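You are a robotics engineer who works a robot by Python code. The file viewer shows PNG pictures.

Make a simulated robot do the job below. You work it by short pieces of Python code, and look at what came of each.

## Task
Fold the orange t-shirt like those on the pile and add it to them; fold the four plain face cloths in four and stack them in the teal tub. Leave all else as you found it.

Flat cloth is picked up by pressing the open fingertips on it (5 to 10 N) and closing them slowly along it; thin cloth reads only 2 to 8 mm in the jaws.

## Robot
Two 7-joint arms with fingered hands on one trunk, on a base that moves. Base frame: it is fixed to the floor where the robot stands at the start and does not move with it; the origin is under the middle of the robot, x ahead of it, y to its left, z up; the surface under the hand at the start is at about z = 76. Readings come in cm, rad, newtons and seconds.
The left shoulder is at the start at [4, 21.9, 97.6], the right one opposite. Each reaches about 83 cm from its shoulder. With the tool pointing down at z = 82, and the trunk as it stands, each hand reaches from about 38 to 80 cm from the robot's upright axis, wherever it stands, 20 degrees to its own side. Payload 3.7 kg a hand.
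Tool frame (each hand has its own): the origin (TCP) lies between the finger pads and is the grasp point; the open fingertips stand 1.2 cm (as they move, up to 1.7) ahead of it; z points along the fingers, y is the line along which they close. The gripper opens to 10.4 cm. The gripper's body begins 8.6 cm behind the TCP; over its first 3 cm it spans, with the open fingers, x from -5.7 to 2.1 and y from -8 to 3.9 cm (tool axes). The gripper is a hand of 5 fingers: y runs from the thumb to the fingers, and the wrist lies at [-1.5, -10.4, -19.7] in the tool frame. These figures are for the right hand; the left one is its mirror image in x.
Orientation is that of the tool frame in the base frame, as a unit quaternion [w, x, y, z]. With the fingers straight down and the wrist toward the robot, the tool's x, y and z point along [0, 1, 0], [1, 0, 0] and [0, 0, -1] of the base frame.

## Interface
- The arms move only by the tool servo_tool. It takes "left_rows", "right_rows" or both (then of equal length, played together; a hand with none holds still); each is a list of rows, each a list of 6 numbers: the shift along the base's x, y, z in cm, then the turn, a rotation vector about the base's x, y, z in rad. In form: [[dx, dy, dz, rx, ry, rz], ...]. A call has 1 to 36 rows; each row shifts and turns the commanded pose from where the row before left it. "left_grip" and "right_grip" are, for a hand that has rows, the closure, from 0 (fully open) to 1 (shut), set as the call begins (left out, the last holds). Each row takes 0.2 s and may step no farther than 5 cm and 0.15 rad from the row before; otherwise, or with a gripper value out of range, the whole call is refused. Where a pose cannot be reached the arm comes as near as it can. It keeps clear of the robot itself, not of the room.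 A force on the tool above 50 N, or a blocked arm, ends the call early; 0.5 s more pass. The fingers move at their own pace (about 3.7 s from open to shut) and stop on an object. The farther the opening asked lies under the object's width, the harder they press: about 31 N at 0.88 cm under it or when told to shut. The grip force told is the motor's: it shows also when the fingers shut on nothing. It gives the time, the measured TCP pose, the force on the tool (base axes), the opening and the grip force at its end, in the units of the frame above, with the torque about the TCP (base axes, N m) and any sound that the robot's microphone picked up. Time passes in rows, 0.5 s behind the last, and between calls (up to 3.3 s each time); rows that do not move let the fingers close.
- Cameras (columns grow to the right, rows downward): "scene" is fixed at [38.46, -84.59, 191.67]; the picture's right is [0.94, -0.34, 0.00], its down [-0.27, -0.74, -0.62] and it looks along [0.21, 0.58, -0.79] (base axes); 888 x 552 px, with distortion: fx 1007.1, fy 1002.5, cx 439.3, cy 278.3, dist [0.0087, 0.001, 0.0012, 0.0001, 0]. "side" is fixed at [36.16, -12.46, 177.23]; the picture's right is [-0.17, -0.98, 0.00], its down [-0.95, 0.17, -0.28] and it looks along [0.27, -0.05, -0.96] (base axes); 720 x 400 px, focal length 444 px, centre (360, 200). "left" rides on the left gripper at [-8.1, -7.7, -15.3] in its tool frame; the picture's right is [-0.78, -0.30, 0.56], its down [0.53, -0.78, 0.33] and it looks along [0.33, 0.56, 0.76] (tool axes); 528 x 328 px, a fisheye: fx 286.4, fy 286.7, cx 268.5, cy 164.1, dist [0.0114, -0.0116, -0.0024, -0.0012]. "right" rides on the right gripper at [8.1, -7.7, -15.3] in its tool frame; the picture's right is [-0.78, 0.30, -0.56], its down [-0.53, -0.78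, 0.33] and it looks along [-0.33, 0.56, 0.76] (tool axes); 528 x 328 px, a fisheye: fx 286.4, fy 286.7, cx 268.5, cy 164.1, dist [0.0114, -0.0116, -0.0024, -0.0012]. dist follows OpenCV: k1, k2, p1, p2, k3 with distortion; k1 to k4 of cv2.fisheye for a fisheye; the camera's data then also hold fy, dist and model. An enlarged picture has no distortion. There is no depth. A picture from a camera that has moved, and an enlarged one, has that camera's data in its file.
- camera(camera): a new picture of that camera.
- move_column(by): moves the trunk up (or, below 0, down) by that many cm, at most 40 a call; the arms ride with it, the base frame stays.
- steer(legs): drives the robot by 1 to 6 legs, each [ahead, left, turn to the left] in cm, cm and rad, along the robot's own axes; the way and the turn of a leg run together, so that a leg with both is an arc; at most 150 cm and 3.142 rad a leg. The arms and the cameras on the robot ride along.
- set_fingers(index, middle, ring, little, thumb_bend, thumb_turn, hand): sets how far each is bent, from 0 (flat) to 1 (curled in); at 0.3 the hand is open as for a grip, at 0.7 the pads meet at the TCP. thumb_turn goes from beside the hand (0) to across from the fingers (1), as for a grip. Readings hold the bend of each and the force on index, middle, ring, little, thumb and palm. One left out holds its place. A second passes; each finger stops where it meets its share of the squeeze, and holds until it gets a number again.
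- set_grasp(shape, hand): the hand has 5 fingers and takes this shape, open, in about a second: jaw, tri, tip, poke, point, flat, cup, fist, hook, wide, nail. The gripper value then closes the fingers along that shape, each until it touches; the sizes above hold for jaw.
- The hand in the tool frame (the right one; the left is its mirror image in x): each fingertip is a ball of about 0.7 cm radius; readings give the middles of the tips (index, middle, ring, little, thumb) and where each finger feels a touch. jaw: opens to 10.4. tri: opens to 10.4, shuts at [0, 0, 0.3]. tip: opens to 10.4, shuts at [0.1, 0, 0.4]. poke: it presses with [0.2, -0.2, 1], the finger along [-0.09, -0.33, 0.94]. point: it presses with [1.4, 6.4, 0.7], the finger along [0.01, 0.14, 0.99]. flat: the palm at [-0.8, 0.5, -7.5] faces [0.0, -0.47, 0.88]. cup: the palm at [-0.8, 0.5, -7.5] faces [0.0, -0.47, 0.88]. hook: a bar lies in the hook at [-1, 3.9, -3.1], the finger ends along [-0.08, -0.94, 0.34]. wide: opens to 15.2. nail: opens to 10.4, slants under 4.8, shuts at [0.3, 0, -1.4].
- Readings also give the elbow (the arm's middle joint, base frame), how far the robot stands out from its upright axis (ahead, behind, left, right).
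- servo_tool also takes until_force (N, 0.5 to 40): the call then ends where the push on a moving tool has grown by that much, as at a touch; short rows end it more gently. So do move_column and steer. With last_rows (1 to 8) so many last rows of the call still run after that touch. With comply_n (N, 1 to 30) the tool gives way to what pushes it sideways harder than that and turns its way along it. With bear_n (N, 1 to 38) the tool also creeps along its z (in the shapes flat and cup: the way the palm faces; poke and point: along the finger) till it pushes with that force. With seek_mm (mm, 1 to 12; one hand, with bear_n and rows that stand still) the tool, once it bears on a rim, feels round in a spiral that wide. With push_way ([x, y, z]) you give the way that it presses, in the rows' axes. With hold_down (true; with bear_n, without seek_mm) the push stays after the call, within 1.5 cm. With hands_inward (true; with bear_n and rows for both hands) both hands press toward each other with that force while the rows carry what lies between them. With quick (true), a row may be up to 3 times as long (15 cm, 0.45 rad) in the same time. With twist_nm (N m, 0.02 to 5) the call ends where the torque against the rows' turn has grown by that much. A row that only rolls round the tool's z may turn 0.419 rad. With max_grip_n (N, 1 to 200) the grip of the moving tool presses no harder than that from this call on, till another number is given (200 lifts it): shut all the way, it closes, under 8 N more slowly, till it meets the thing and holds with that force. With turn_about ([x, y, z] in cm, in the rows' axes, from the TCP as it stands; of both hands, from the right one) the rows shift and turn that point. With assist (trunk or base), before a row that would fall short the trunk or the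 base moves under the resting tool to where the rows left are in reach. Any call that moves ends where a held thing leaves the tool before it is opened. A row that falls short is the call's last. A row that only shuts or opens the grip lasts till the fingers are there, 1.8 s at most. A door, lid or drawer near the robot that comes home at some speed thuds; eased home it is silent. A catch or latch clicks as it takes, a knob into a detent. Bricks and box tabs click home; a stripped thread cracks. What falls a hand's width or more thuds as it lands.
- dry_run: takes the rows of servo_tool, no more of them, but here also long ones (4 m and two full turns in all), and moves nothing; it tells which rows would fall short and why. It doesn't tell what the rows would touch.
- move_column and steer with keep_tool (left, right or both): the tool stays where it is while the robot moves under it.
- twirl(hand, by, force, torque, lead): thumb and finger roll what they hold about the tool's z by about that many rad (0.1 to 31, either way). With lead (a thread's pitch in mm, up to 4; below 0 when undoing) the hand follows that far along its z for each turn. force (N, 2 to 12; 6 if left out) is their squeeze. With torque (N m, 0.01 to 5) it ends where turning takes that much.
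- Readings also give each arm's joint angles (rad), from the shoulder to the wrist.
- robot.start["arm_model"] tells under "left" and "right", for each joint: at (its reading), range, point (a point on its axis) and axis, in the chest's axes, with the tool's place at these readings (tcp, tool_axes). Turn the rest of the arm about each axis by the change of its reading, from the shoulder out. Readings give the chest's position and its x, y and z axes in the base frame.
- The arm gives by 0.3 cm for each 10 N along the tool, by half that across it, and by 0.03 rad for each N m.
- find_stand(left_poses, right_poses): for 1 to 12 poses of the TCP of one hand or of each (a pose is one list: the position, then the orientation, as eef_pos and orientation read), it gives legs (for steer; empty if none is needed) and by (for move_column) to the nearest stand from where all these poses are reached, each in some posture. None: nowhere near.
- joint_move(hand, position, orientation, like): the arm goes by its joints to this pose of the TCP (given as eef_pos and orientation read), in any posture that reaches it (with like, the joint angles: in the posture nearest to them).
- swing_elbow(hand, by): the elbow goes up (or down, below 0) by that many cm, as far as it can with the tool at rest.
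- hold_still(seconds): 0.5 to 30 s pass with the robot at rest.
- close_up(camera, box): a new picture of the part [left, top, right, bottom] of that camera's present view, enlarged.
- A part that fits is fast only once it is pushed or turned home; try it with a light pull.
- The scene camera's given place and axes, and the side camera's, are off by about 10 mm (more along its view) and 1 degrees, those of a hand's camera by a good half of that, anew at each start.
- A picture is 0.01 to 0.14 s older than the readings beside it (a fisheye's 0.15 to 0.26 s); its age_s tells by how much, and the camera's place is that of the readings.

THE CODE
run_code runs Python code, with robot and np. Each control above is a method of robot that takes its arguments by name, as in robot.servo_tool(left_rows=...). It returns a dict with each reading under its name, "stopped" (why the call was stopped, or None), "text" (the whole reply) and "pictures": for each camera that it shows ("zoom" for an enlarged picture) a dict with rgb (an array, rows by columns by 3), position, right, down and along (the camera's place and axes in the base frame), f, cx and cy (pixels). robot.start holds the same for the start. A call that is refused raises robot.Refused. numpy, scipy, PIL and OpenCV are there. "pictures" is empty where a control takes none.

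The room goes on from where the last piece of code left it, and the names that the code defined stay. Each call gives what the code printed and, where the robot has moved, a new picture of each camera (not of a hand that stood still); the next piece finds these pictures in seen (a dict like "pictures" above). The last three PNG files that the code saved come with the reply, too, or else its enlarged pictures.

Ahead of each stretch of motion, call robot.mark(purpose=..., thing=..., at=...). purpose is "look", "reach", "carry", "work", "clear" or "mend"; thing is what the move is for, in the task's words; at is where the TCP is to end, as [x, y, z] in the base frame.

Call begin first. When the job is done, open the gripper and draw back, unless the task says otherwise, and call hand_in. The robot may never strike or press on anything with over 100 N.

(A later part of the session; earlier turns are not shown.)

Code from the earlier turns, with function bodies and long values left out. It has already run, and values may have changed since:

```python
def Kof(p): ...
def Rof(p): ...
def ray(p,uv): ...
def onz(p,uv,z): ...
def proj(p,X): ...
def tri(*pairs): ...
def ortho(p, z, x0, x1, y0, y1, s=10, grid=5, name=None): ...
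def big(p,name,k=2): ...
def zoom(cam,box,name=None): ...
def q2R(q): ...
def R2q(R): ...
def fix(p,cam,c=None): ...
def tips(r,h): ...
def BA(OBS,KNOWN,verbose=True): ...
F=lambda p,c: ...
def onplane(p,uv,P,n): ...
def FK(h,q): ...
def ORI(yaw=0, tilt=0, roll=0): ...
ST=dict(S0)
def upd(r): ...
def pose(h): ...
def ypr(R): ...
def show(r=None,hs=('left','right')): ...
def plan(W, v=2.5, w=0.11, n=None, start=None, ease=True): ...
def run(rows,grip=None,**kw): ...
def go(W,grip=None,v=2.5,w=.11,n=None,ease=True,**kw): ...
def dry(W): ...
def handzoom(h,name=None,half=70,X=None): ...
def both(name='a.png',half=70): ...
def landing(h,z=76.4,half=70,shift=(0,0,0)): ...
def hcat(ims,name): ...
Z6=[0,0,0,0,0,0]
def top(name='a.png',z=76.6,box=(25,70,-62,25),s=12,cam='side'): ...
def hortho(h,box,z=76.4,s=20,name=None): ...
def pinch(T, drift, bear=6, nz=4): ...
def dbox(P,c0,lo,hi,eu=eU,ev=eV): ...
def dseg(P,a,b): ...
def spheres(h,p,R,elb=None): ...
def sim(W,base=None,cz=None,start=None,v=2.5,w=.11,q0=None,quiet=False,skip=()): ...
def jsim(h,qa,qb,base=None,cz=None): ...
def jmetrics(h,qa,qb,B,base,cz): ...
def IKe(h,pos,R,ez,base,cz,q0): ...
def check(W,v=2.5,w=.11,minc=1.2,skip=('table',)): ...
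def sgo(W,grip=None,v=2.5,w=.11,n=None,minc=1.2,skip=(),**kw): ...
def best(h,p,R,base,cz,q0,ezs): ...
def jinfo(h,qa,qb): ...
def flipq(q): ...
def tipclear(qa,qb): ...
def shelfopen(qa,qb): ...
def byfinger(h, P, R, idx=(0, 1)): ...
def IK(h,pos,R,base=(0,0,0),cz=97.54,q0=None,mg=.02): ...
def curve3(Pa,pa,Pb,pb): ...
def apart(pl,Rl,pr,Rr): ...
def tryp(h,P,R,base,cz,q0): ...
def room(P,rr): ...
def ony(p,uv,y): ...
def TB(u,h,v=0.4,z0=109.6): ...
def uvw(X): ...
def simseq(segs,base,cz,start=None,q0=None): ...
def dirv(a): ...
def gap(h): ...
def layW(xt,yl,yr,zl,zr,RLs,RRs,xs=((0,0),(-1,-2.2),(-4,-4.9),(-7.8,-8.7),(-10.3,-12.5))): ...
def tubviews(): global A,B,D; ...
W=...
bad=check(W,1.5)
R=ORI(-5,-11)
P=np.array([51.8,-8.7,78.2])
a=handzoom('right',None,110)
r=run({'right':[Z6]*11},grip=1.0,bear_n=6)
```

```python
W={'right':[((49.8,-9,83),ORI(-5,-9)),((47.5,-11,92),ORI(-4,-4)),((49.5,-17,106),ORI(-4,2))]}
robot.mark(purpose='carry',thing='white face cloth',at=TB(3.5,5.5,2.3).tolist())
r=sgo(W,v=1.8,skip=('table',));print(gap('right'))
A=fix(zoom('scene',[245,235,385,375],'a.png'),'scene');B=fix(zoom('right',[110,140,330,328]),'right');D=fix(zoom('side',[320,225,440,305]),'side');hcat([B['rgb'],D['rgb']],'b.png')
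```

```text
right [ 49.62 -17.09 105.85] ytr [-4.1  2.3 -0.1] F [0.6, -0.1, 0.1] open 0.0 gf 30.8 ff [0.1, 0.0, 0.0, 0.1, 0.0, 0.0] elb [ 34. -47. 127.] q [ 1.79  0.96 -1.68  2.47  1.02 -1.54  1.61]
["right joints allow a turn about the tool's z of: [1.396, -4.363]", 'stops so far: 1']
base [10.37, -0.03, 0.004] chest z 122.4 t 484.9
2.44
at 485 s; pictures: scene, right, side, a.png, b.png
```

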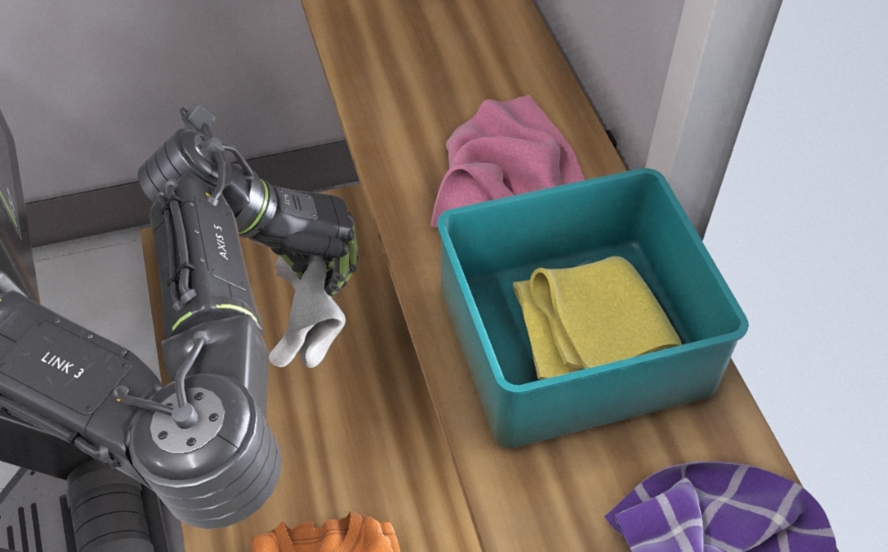

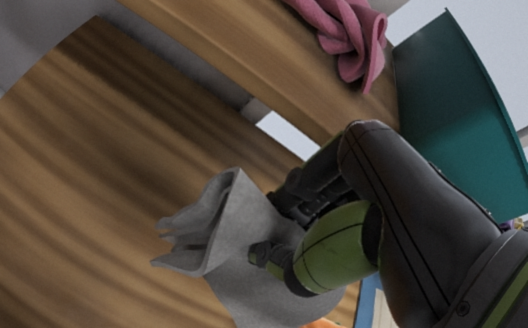

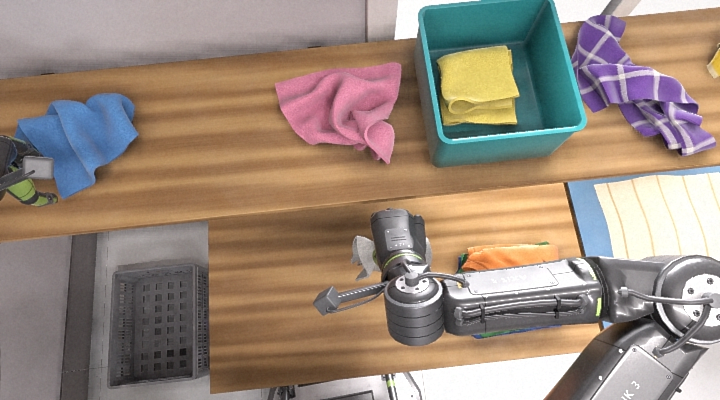

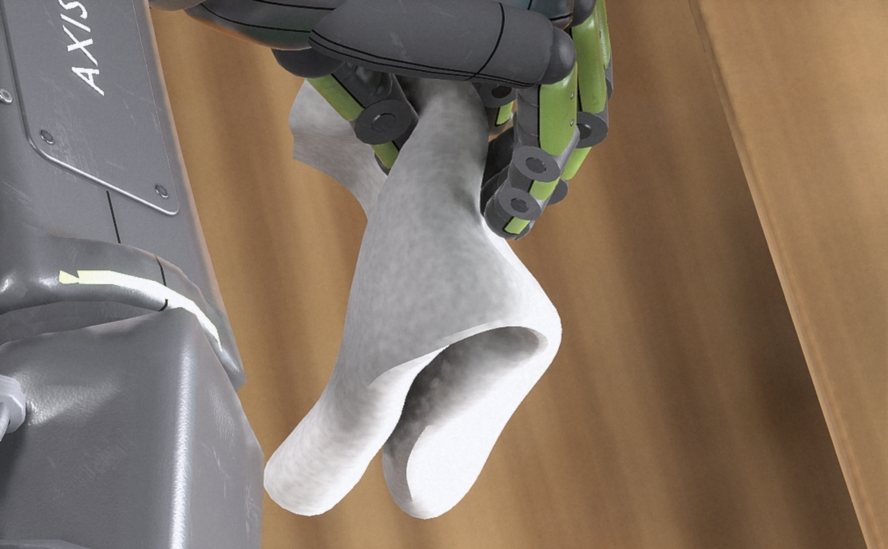

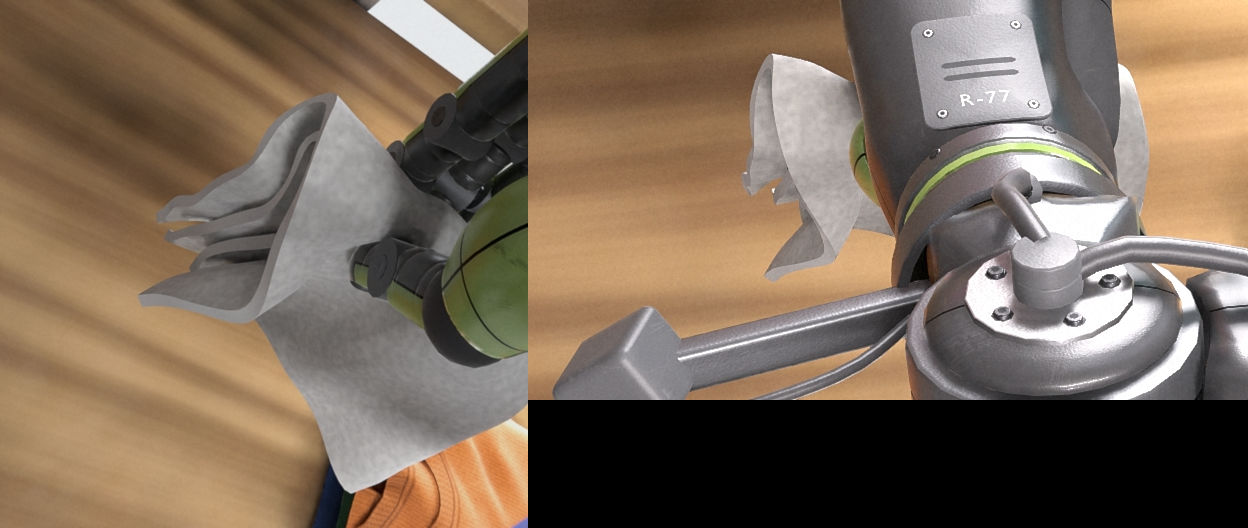

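```python
P=pose('right')[0]
for nm,prs in [('c1',[(B,(160,220)),(D,(216,185))]),('c2',[(B,(168,237)),(D,(246,196))]),('c4',[(B,(140,300)),(D,(242,277))]),('top tube',[(B,(345,490)),(A,(285,508))]),('foldL',[(B,(335,95)),(D,(246,55))])]:
    x=tri(*prs);print(nm,(x[0]-P).round(1),x[1])
print('bottom tube',[(ony(A,(425,515),P[1]+dy)-P).round(1).tolist() for dy in (-4,-5.5,-7)])
```

```text
c1 [-0.9  5.7 -8.2] [0.22, 0.22]
c2 [-1.1  4.8 -9.7] [0.07, 0.07]
c4 [-4.4  5.5 -5.1] [0.01, 0.01]
top tube [-7.8 -5.4 -8. ] [0.23, 0.23]
foldL [1.6 4.1 1.9] [0.1, 0.1]
bottom tube [[-3.6, -4.0, -12.5], [-3.8, -5.5, -10.2], [-4.0, -7.0, -7.9]]
at 485 s; pictures: none, as the robot has not moved
```

```python
V0=1.7
W={'right':[((49.5,-23,119),ORI(-2,8)),((53,-31,130),ORI(0,12)),(TB(-8.5,22.6,V0),ORI(3,9)),(TB(-2.6,20,V0),ORI(5,4)),(TB(-2.2,12.4,V0),ORI(6,1))]}
sim(W)
r=sgo(W,v=2.2)
W2={'right':[(TB(-.6,10.8,V0),ORI(4,0)),(TB(1.2,9,V0),ORI(0,-1))]}
r=sgo(W2,v=.9);tubviews()
```

```text
right rows 25 ikerr 0.0 {'shelf': (2.5, 0), 'tub': (5.5, 5)} q [ 1.92  1.   -1.47  1.39  1.49 -1.36  0.31] elb [ 32. -47. 129.]
hands apart 29.9 0
right [ 67.71 -35.45 121.95] ytr [6.  1.1 0.1] F [0.5, -0.1, 0.3] open 0.0 gf 30.9 ff [0.0, 0.0, 0.1, 0.0, 0.1, 0.1] elb [ 32. -48. 129.] q [ 1.94  1.01 -1.49  1.41  1.5  -1.36  0.32]
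["right joints allow a turn about the tool's z of: [2.094, -1.222]", 'stops so far: 1']
base [10.37, -0.03, 0.004] chest z 122.39 t 492.0
right [ 71.13 -35.48 118.66] ytr [-0.2 -1.1 -0.2] F [0.1, 0.0, 0.4] open 0.0 gf 31.1 ff [0.1, 0.1, 0.0, 0.0, 0.1, 0.0] elb [ 34. -46. 129.] q [ 1.88  0.92 -1.52  1.3   1.43 -1.32  0.4 ]
["right joints allow a turn about the tool's z of: [1.745, -1.047]", 'stops so far: 1']
base [10.37, -0.03, 0.004] chest z 122.39 t 493.7
at 494 s; pictures: scene, right, side, a.png, b.png
```

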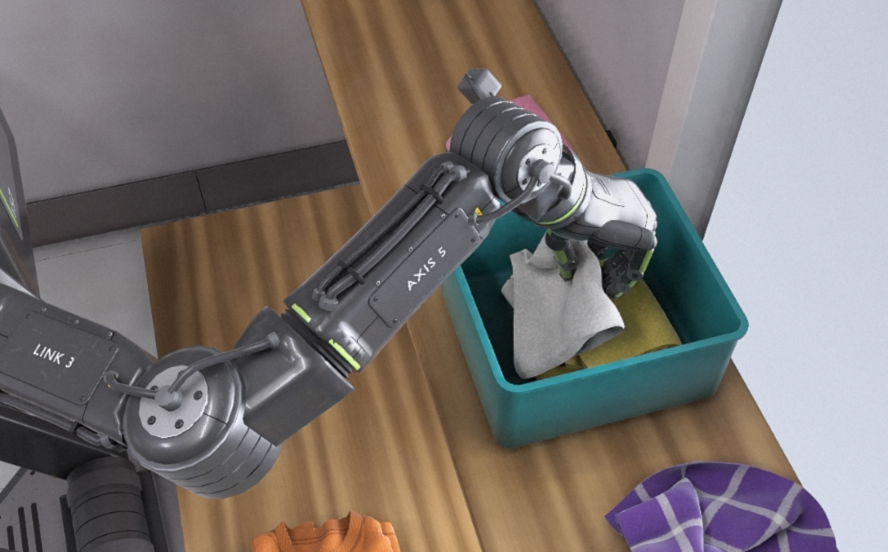

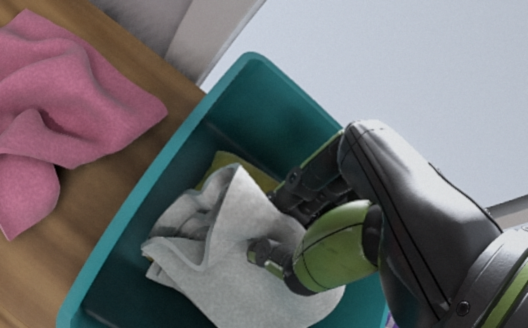

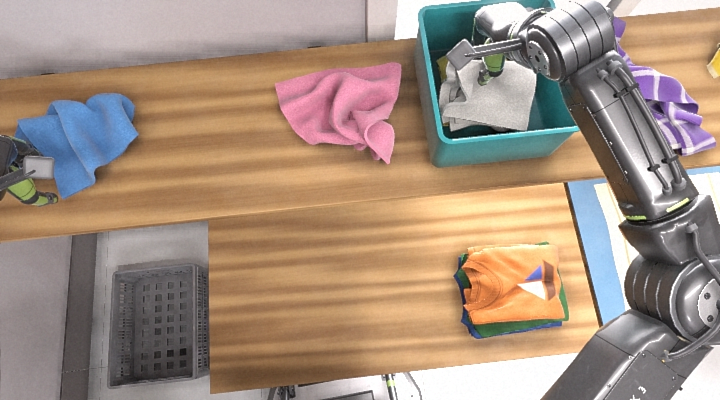

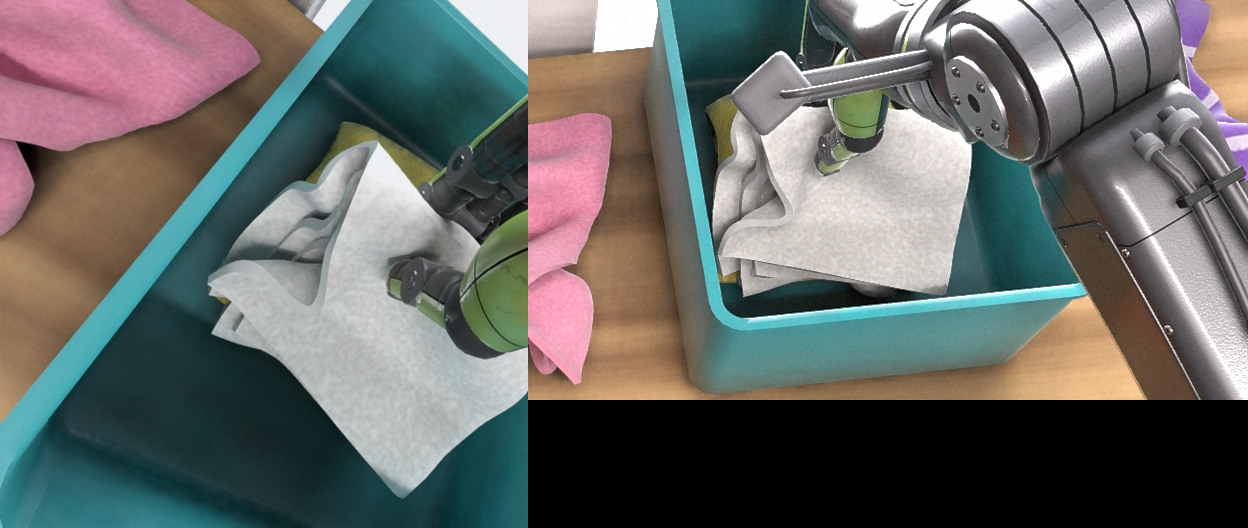

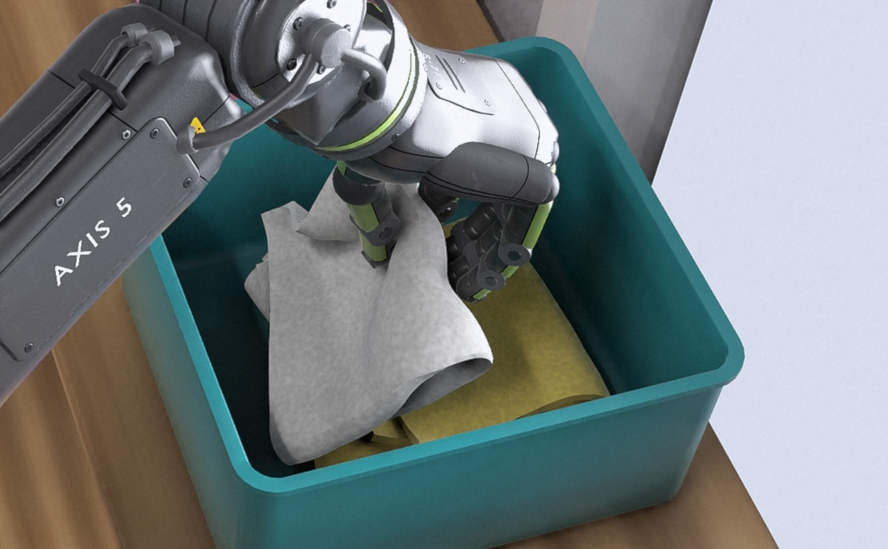

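```python
tubviews()
print(pose('right')[0],uvw(pose('right')[0]),gap('right'))
```

```text
[ 71.13 -35.48 118.66] [1.2 1.8 9.1] 2.31
at 494 s; pictures: a.png, b.png
```

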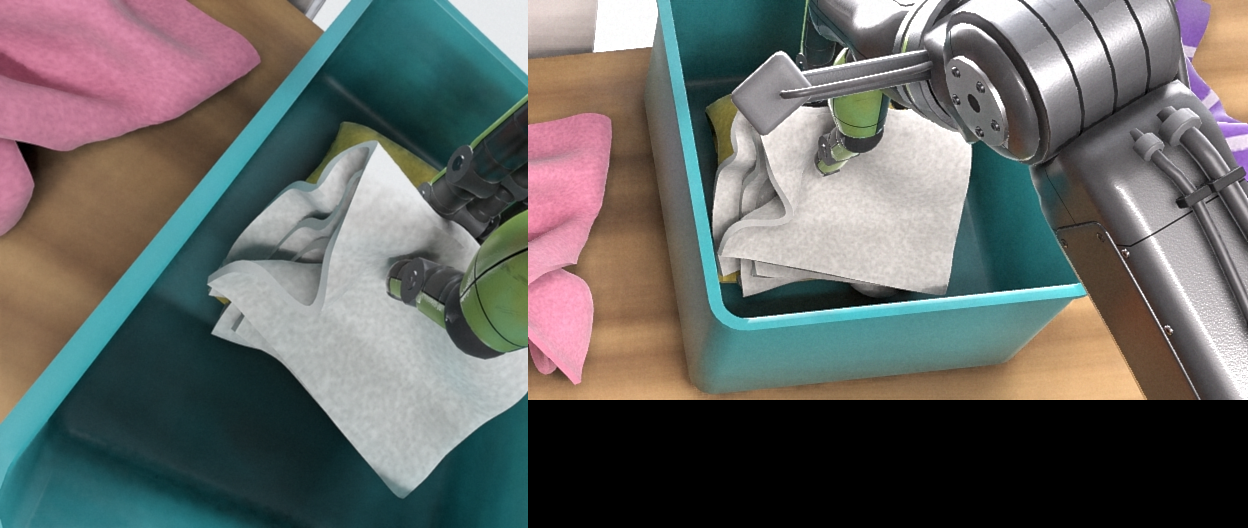

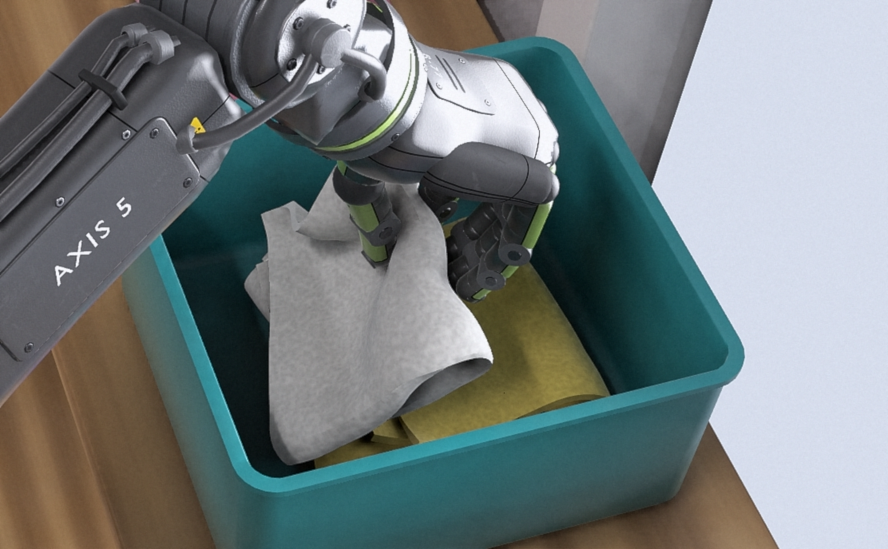

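```python
robot.mark(purpose='carry',thing='white face cloth into the teal tub',at=list(TB(4.5,5.7,1.0)))
W={'right':[(TB(3.2,7.4,1.4),ORI(-2,-1.5)),(TB(4.5,5.7,1.0),ORI(-4,-2))]}
print(check(W,1.0,.06,0.8,()))
r=sgo(W,v=0.9,w=.06,minc=0.5,until_force=8)
tubviews();print(uvw(pose('right')[0]),gap('right'))
```

```text
[]
right [ 74.3  -36.55 115.25] ytr [-3.9 -1.9 -0.2] F [0.0, 0.5, 0.6] open 0.0 gf 31.2 ff [0.0, 0.0, 0.0, 0.0, 0.0, 0.1] elb [ 37. -44. 128.] q [ 1.81  0.84 -1.53  1.15  1.4  -1.26  0.39]
["right joints allow a turn about the tool's z of: [1.571, -0.873]", 'stops so far: 1']
base [10.37, -0.03, 0.004] chest z 122.39 t 496.2
[4.4 1.  5.7] 2.27
at 496 s; pictures: scene, right, side, a.png, b.png
```

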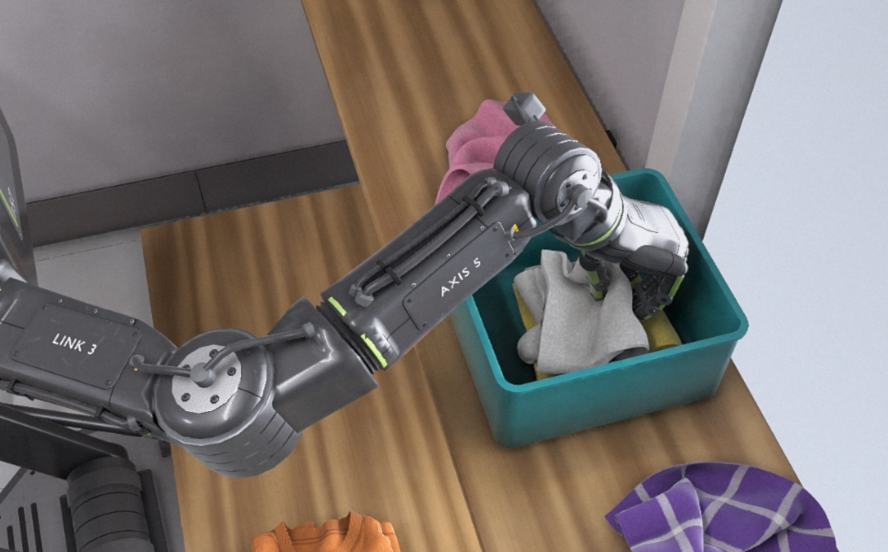

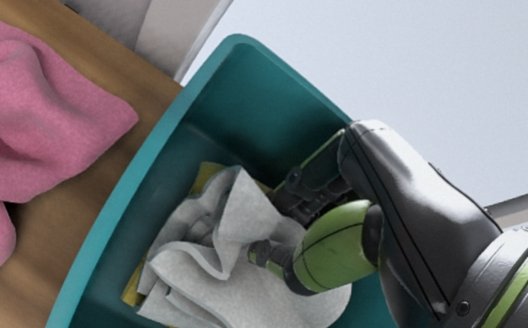

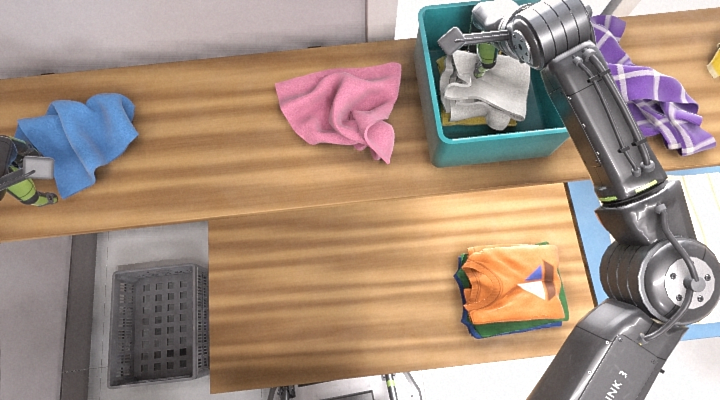

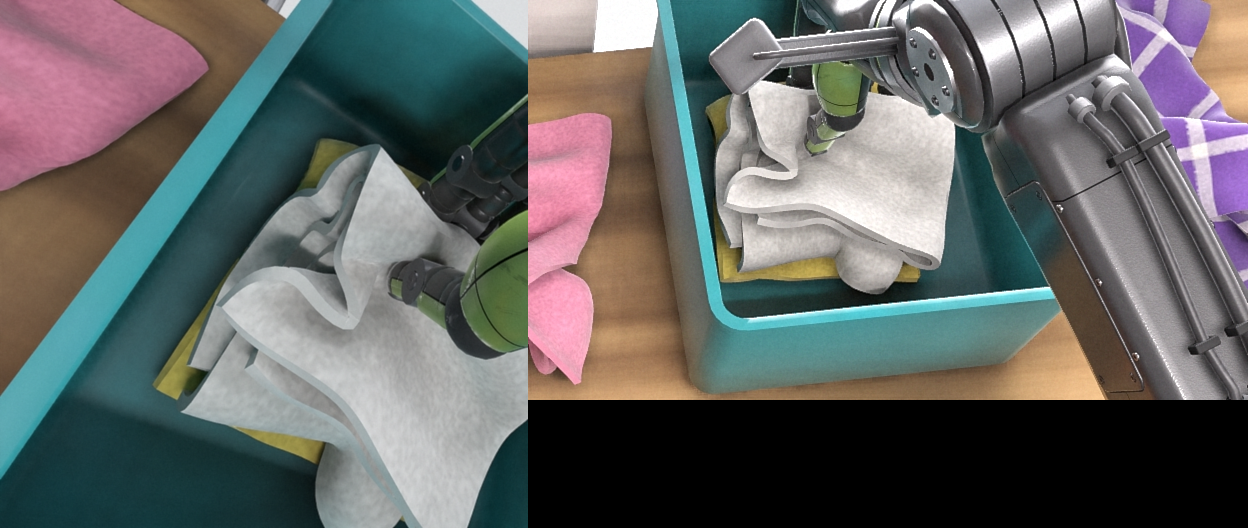

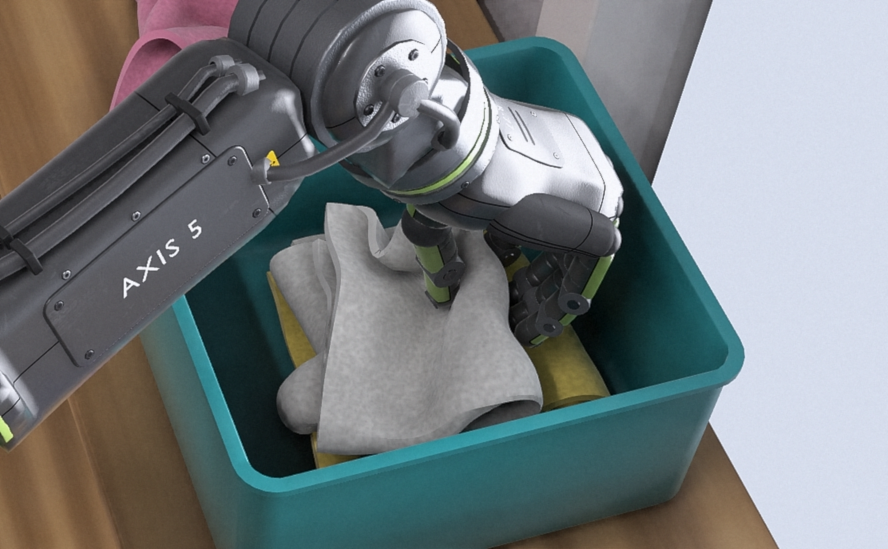

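```python
A2=fix(zoom('scene',[505,270,645,400]),'scene');D2=fix(zoom('side',[435,50,545,140]),'side');B2=fix(zoom('right',[110,200,290,328]),'right')
hcat([A2['rgb'],D2['rgb']],'a.png');hcat([B2['rgb']],'b.png')
print(A2['rgb'].shape,D2['rgb'].shape)
```

```text
(549, 888, 3) (400, 720, 3)
at 496 s; pictures: a.png, b.png
```

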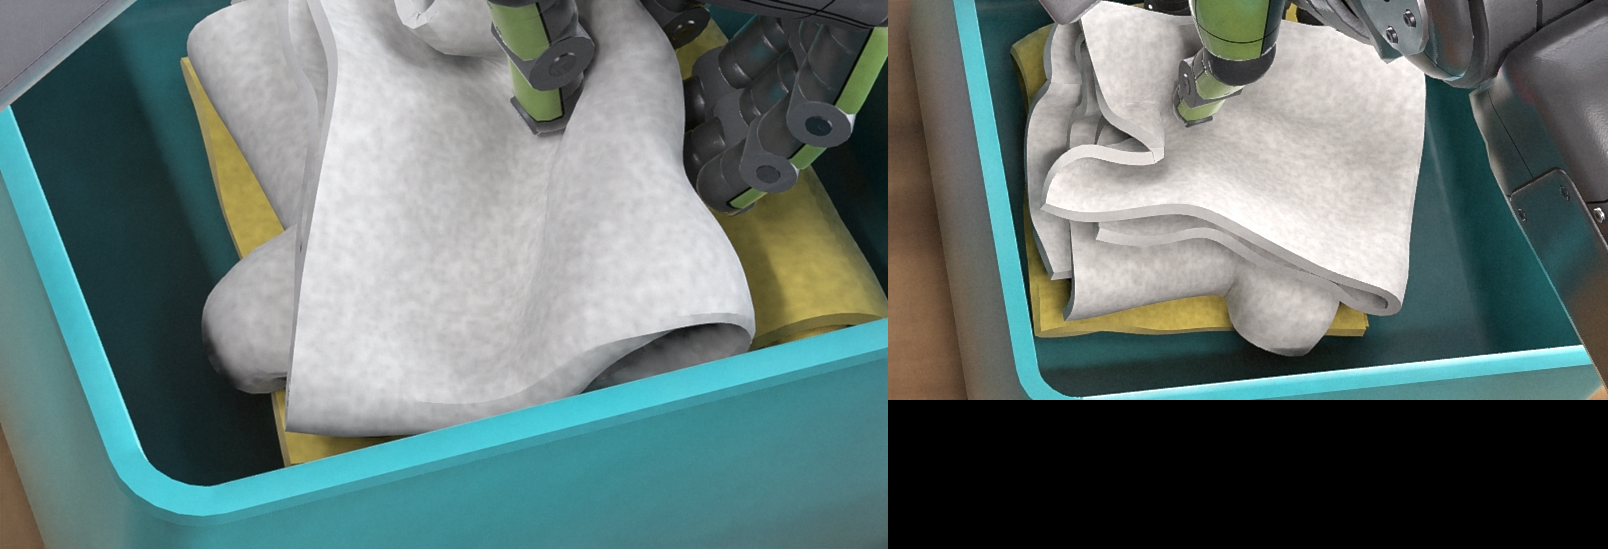

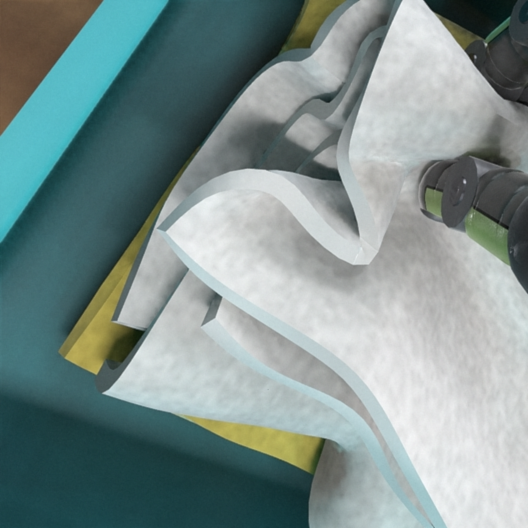

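```python
for nm,pp in {'rollcorner':((D2,(182,317)),(B2,(103,393))),'outercorner':((D2,(167,275)),(B2,(115,322))),'top1':((D2,(157,207)),(B2,(160,232))),'top2':((D2,(210,235)),(B2,(203,322))),'hump':((D2,(407,355)),(A2,(203,325))),'crease end':((D2,(510,308)),(A2,(288,425))),'yellow NL':((D2,(148,335)),(B2,(62,356))),'yellow NR':((D2,(478,335)),(A2,(287,462)))}.items():
    X,e=tri(*pp);print(nm,uvw(X),e)
print(np.array([uvw(t) for t in tips(ST,'right')]))
```

```text
rollcorner [-4.2  6.1  2.5] [0.18, 0.18]
outercorner [-2.9  6.7  3.3] [0.09, 0.09]
top1 [-1.   7.1  5. ] [0.09, 0.09]
top2 [-2.3  5.3  4.9] [0.11, 0.11]
hump [-6.5 -1.4  2.7] [0.07, 0.07]
crease end [-5.7 -4.9  3.7] [0.07, 0.07]
yellow NL [-3.9  7.   0.7] [0.15, 0.15]
yellow NR [-5.5 -4.6  1.5] [0.03, 0.03]
[[ 4.7  1.7  5.2]
 [ 4.7 -0.3  5.2]
 [ 4.6 -1.8  5.6]
 [ 4.6 -3.2  6.8]
 [ 2.4  1.1  5.4]]
at 496 s; pictures: none, as the robot has not moved
```

```python
robot.mark(purpose='mend',thing='white face cloth: free its tucked end',at=list(TB(-2.5,15.0,1.0)))
W={'right':[(TB(3.6,10,1.0),ORI(-3,0)),(TB(1.0,14.0,1.0),ORI(-2,5)),(TB(-2.5,15.0,1.0),ORI(-2,10))]}
r=sgo(W,v=1.2,w=.06,minc=0.5)
tubviews();print(uvw(pose('right')[0]),gap('right'))
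```

```text
right [ 67.37 -35.98 124.57] ytr [-2.2  9.9  0.5] F [0.9, 0.1, 0.2] open 0.0 gf 31.1 ff [0.0, 0.0, 0.0, 0.1, 0.1, 0.0] elb [ 30. -49. 129.] q [ 1.97  1.08 -1.46  1.57  1.35 -1.32  0.54]
["right joints allow a turn about the tool's z of: [2.269, -1.571]", 'stops so far: 1']
base [10.37, -0.03, 0.004] chest z 122.35 t 499.3
[-2.5  1.  15. ] 2.35
at 499 s; pictures: scene, right, side, a.png, b.png
```

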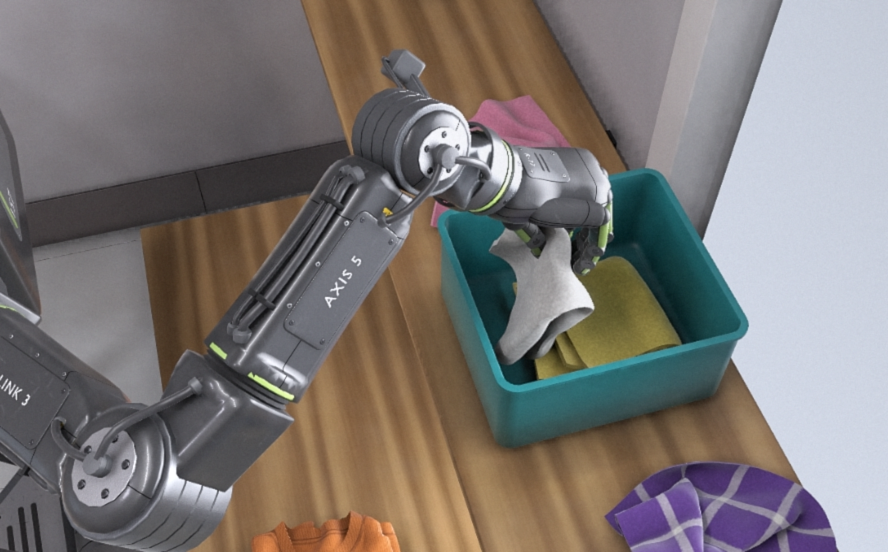

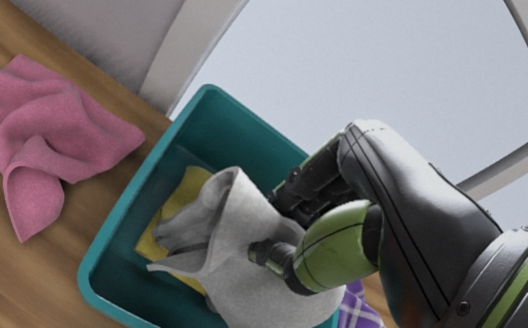

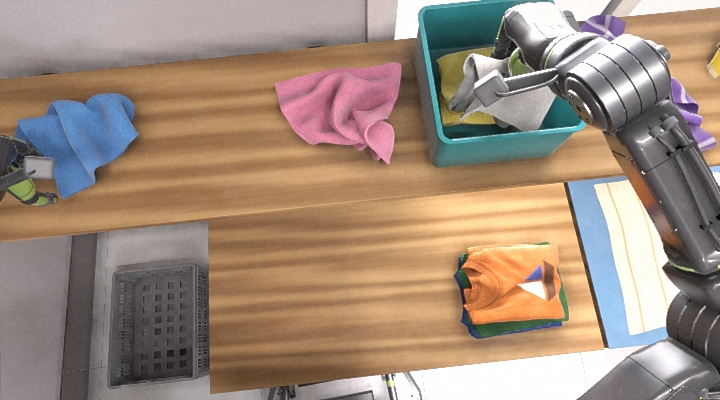

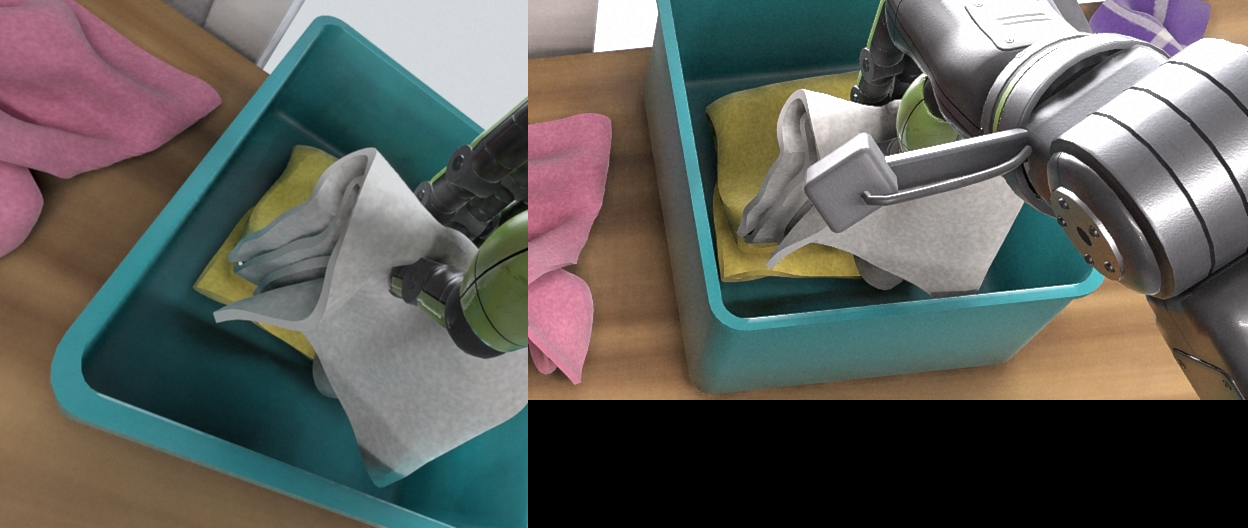

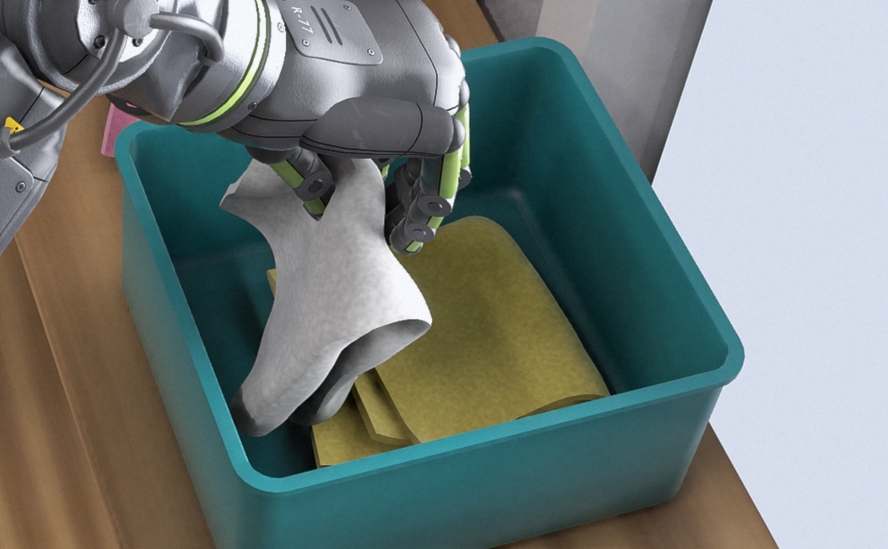

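```python
A2=fix(zoom('scene',[480,280,620,380]),'scene');D2=fix(zoom('side',[435,45,545,140]),'side');B2=fix(zoom('right',[130,160,290,328]),'right')
hcat([A2['rgb'],D2['rgb']],'a.png');hcat([B2['rgb']],'b.png')
Lp=robot.camera(camera='left')['pictures']['left'];print(proj(fix(Lp,'left'),TB(-4,8)))
```

```text
[[609.32910969  66.52689584]]
at 500 s; pictures: a.png, b.png
```

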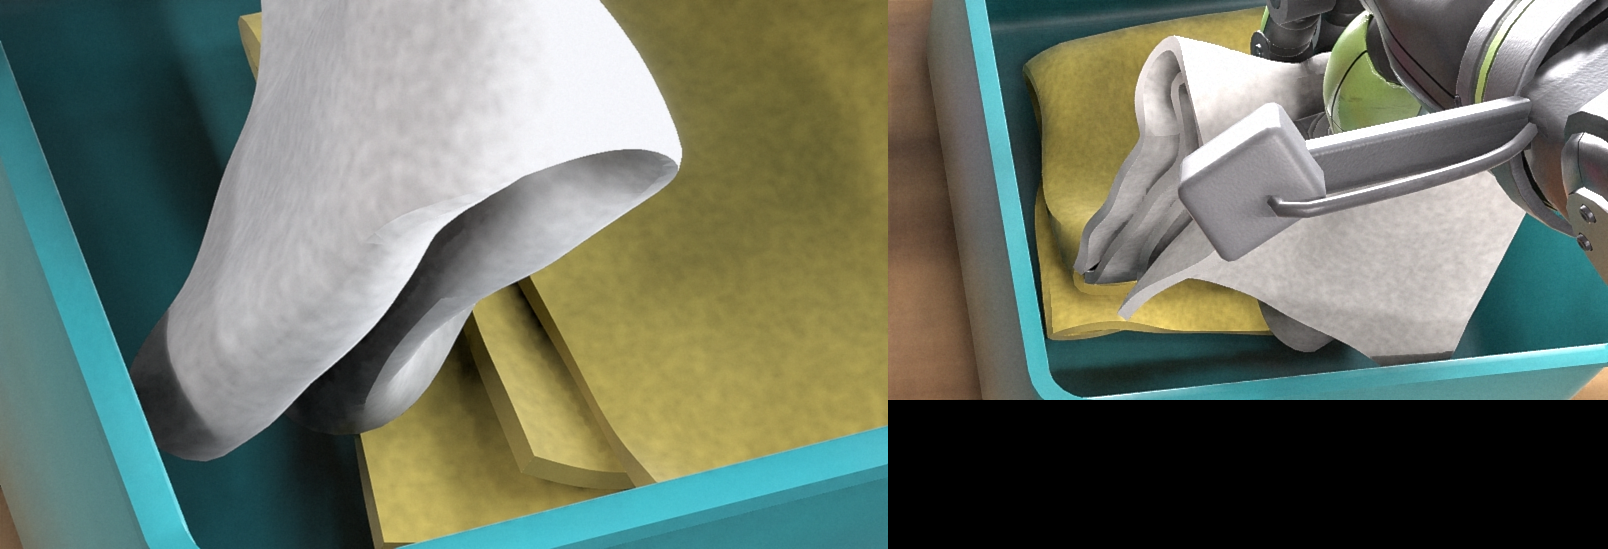

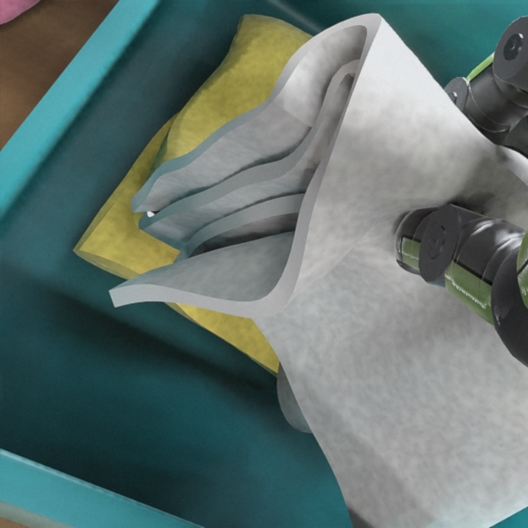

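```python
for nm,pp in {'outer L':((D2,(190,268)),(B2,(137,205))),'inner L':((D2,(197,276)),(B2,(140,224))),'top L':((D2,(236,315)),(B2,(113,298))),'hump':((D2,(422,350)),(A2,(305,425))),'hump2':((D2,(410,348)),(B2,(298,428))),'hump3':((A2,(290,410)),(B2,(298,428))),'top crease end':((D2,(520,365)),(A2,(185,455))),'fold R':((D2,(640,215)),(A2,(680,165)))}.items():
    X,e=tri(*pp);print(nm,uvw(X),e)
A3=fix(zoom('scene',[505,315,585,375]),'scene')
im=A3['rgb'].astype(float);im=255*(im/255)**.5
hcat([im.astype(np.uint8)],'a.png')
B3=fix(zoom('right',[140,200,240,310]),'right');im=255*(B3['rgb']/255.)**.6
D3=fix(zoom('side',[445,85,515,135]),'side');im2=255*(D3['rgb']/255.)**.7
hcat([im.astype(np.uint8),im2.astype(np.uint8)],'b.png')
```

```text
outer L [-2.3  6.2  3.2] [0.01, 0.01]
inner L [-2.5  5.8  2.8] [0.11, 0.11]
top L [-6.3  5.9  7.2] [0.03, 0.03]
hump [-6.  -2.3  2.1] [0.03, 0.03]
hump2 [-6.6 -1.6  3.8] [0.33, 0.33]
hump3 [-6.3 -2.4  2.8] [0.05, 0.05]
top crease end [-8.8 -4.3  5.6] [0.23, 0.23]
fold R [-4.2 -6.4 12.5] [2.23, 2.23]
at 500 s; pictures: a.png, b.png
```

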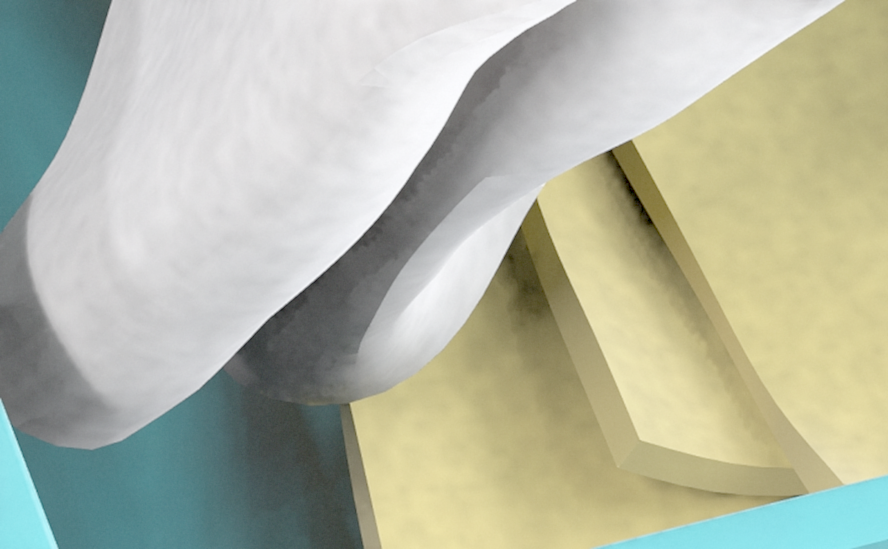

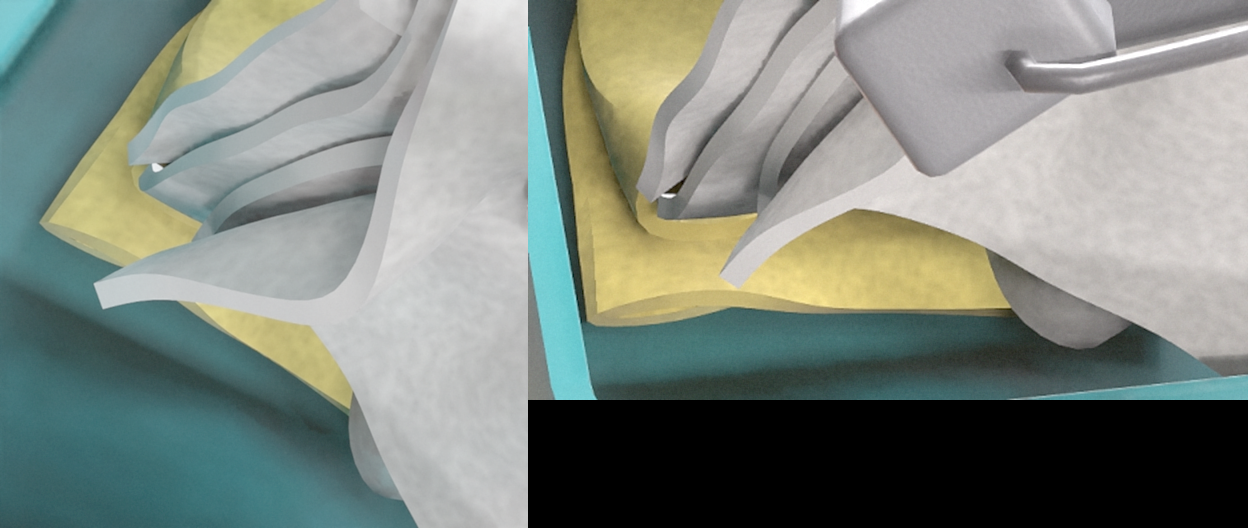

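```python
robot.mark(purpose='mend',thing='white face cloth: free its tucked end',at=list(TB(-3.2,18.5,1.0)))
r=sgo({'right':[(TB(-3.2,18.5,1.0),ORI(-2,10))]},v=1.0,w=.06,minc=0.5)
robot.hold_still(seconds=0.5)
A2=fix(zoom('scene',[470,240,620,380]),'scene');D2=fix(zoom('side',[435,45,565,150]),'side');B2=fix(zoom('right',[130,160,290,328]),'right')
g=lambda p,k=.7:(255*(p['rgb']/255.)**k).astype(np.uint8)
hcat([g(A2),g(D2,.9)],'a.png');hcat([g(B2)],'b.png')
```

```text
right [ 66.68 -36.03 128.13] ytr [-1.8 10.  -0.2] F [0.9, 0.1, -0.4] open 0.0 gf 31.0 ff [0.0, 0.0, 0.1, 0.1, 0.0, 0.0] elb [ 30. -49. 131.] q [ 2.06  1.04 -1.47  1.52  1.39 -1.38  0.51]
["right joints allow a turn about the tool's z of: [2.094, -1.571]", 'stops so far: 1']
base [10.37, -0.03, 0.004] chest z 122.31 t 501.4
at 502 s; pictures: scene, right, side, a.png, b.png
```

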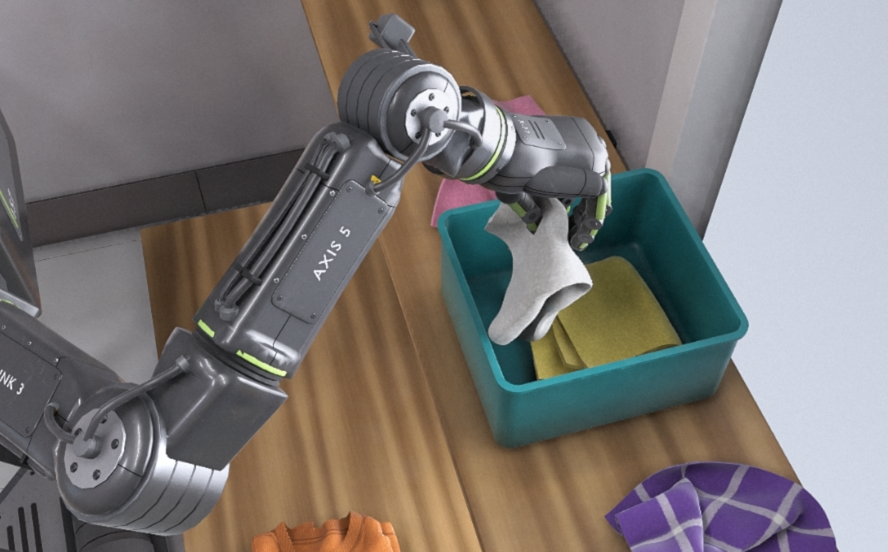

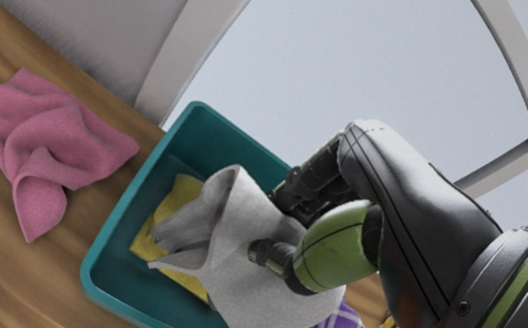

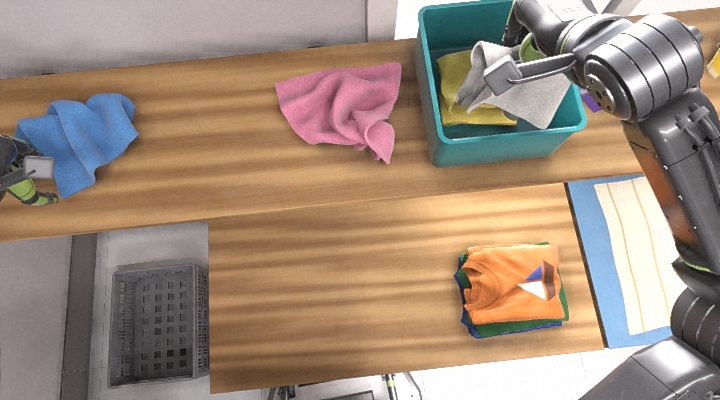

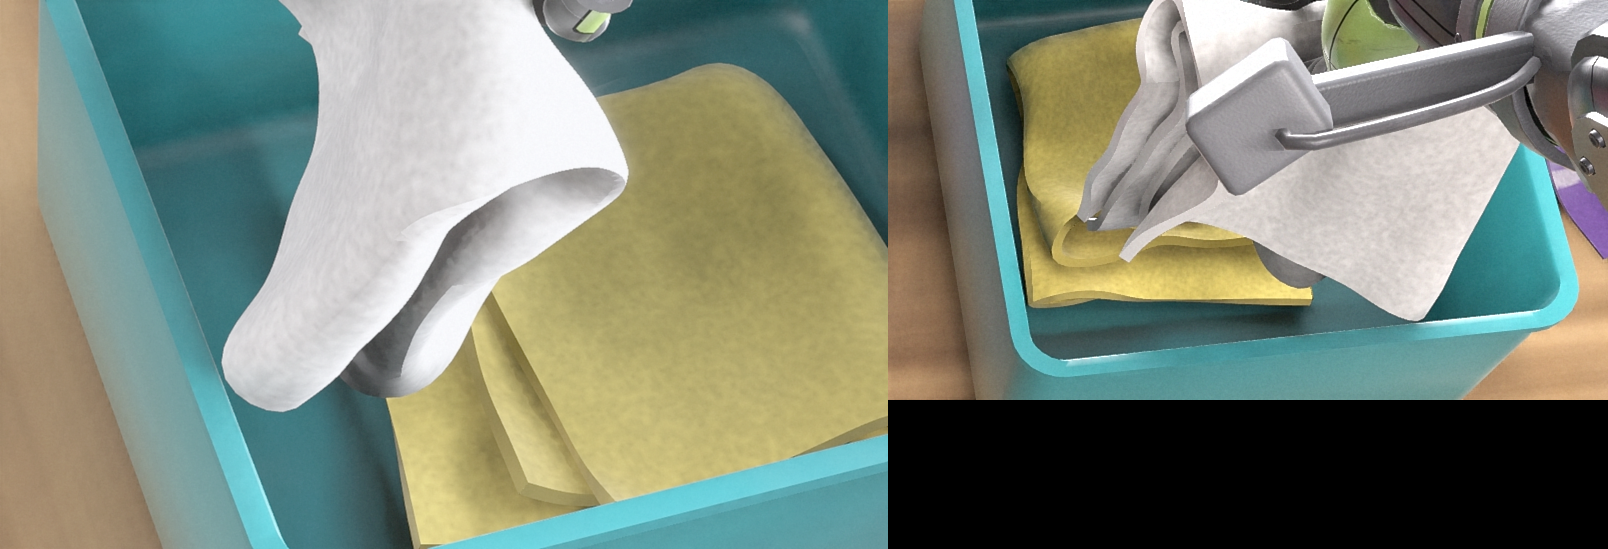

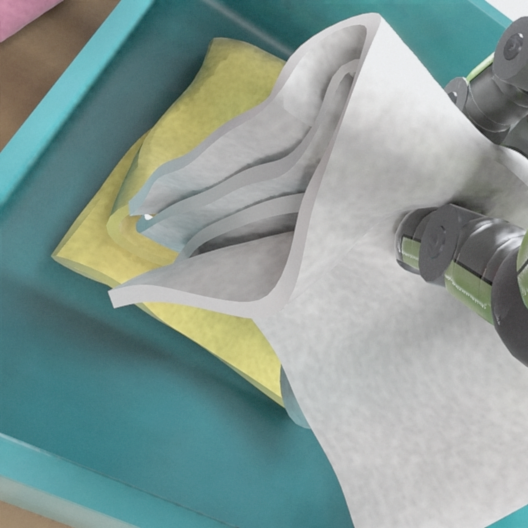

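```python
B3=fix(zoom('right',[140,230,200,290]),'right');D3=fix(zoom('side',[448,88,488,118]),'side')
hcat([g(B3,.8),g(D3,.9)],'a.png')
for nm,pp in {'spot':((D2,(206,220)),(B2,(149,216))),'outer L':((D2,(195,218)),(B2,(131,210))),'inner L':((D2,(202,229)),(B2,(139,230))),'top L':((D2,(236,258)),(B2,(112,298))),'apex L':((D2,(280,-3)),(B2,(372,14))),'hump':((D2,(415,287)),(A2,(360,390))),'top crease end':((D2,(532,318)),(A2,(262,405)))}.items():
    X,e=tri(*pp);print(nm,uvw(X),e)
print(np.array([uvw(t) for t in tips(ST,'right')]))
```

```text
spot [-2.7  5.3  5.9] [0.08, 0.08]
outer L [-3.4  6.1  7.3] [0.04, 0.04]
inner L [-3.1  5.4  5.7] [0.06, 0.06]
top L [-6.9  5.7 10.5] [0.04, 0.04]
apex L [-3.4  6.  21.6] [0.35, 0.35]
hump [-6.5 -2.6  5.7] [0.03, 0.03]
top crease end [-9.9 -5.   9.7] [0.13, 0.13]
[[-2.7  1.7 18.1]
 [-2.7 -0.4 18. ]
 [-2.9 -1.9 18.5]
 [-3.1 -3.3 19.7]
 [-5.1  1.  17.9]]
at 502 s; pictures: a.png
```

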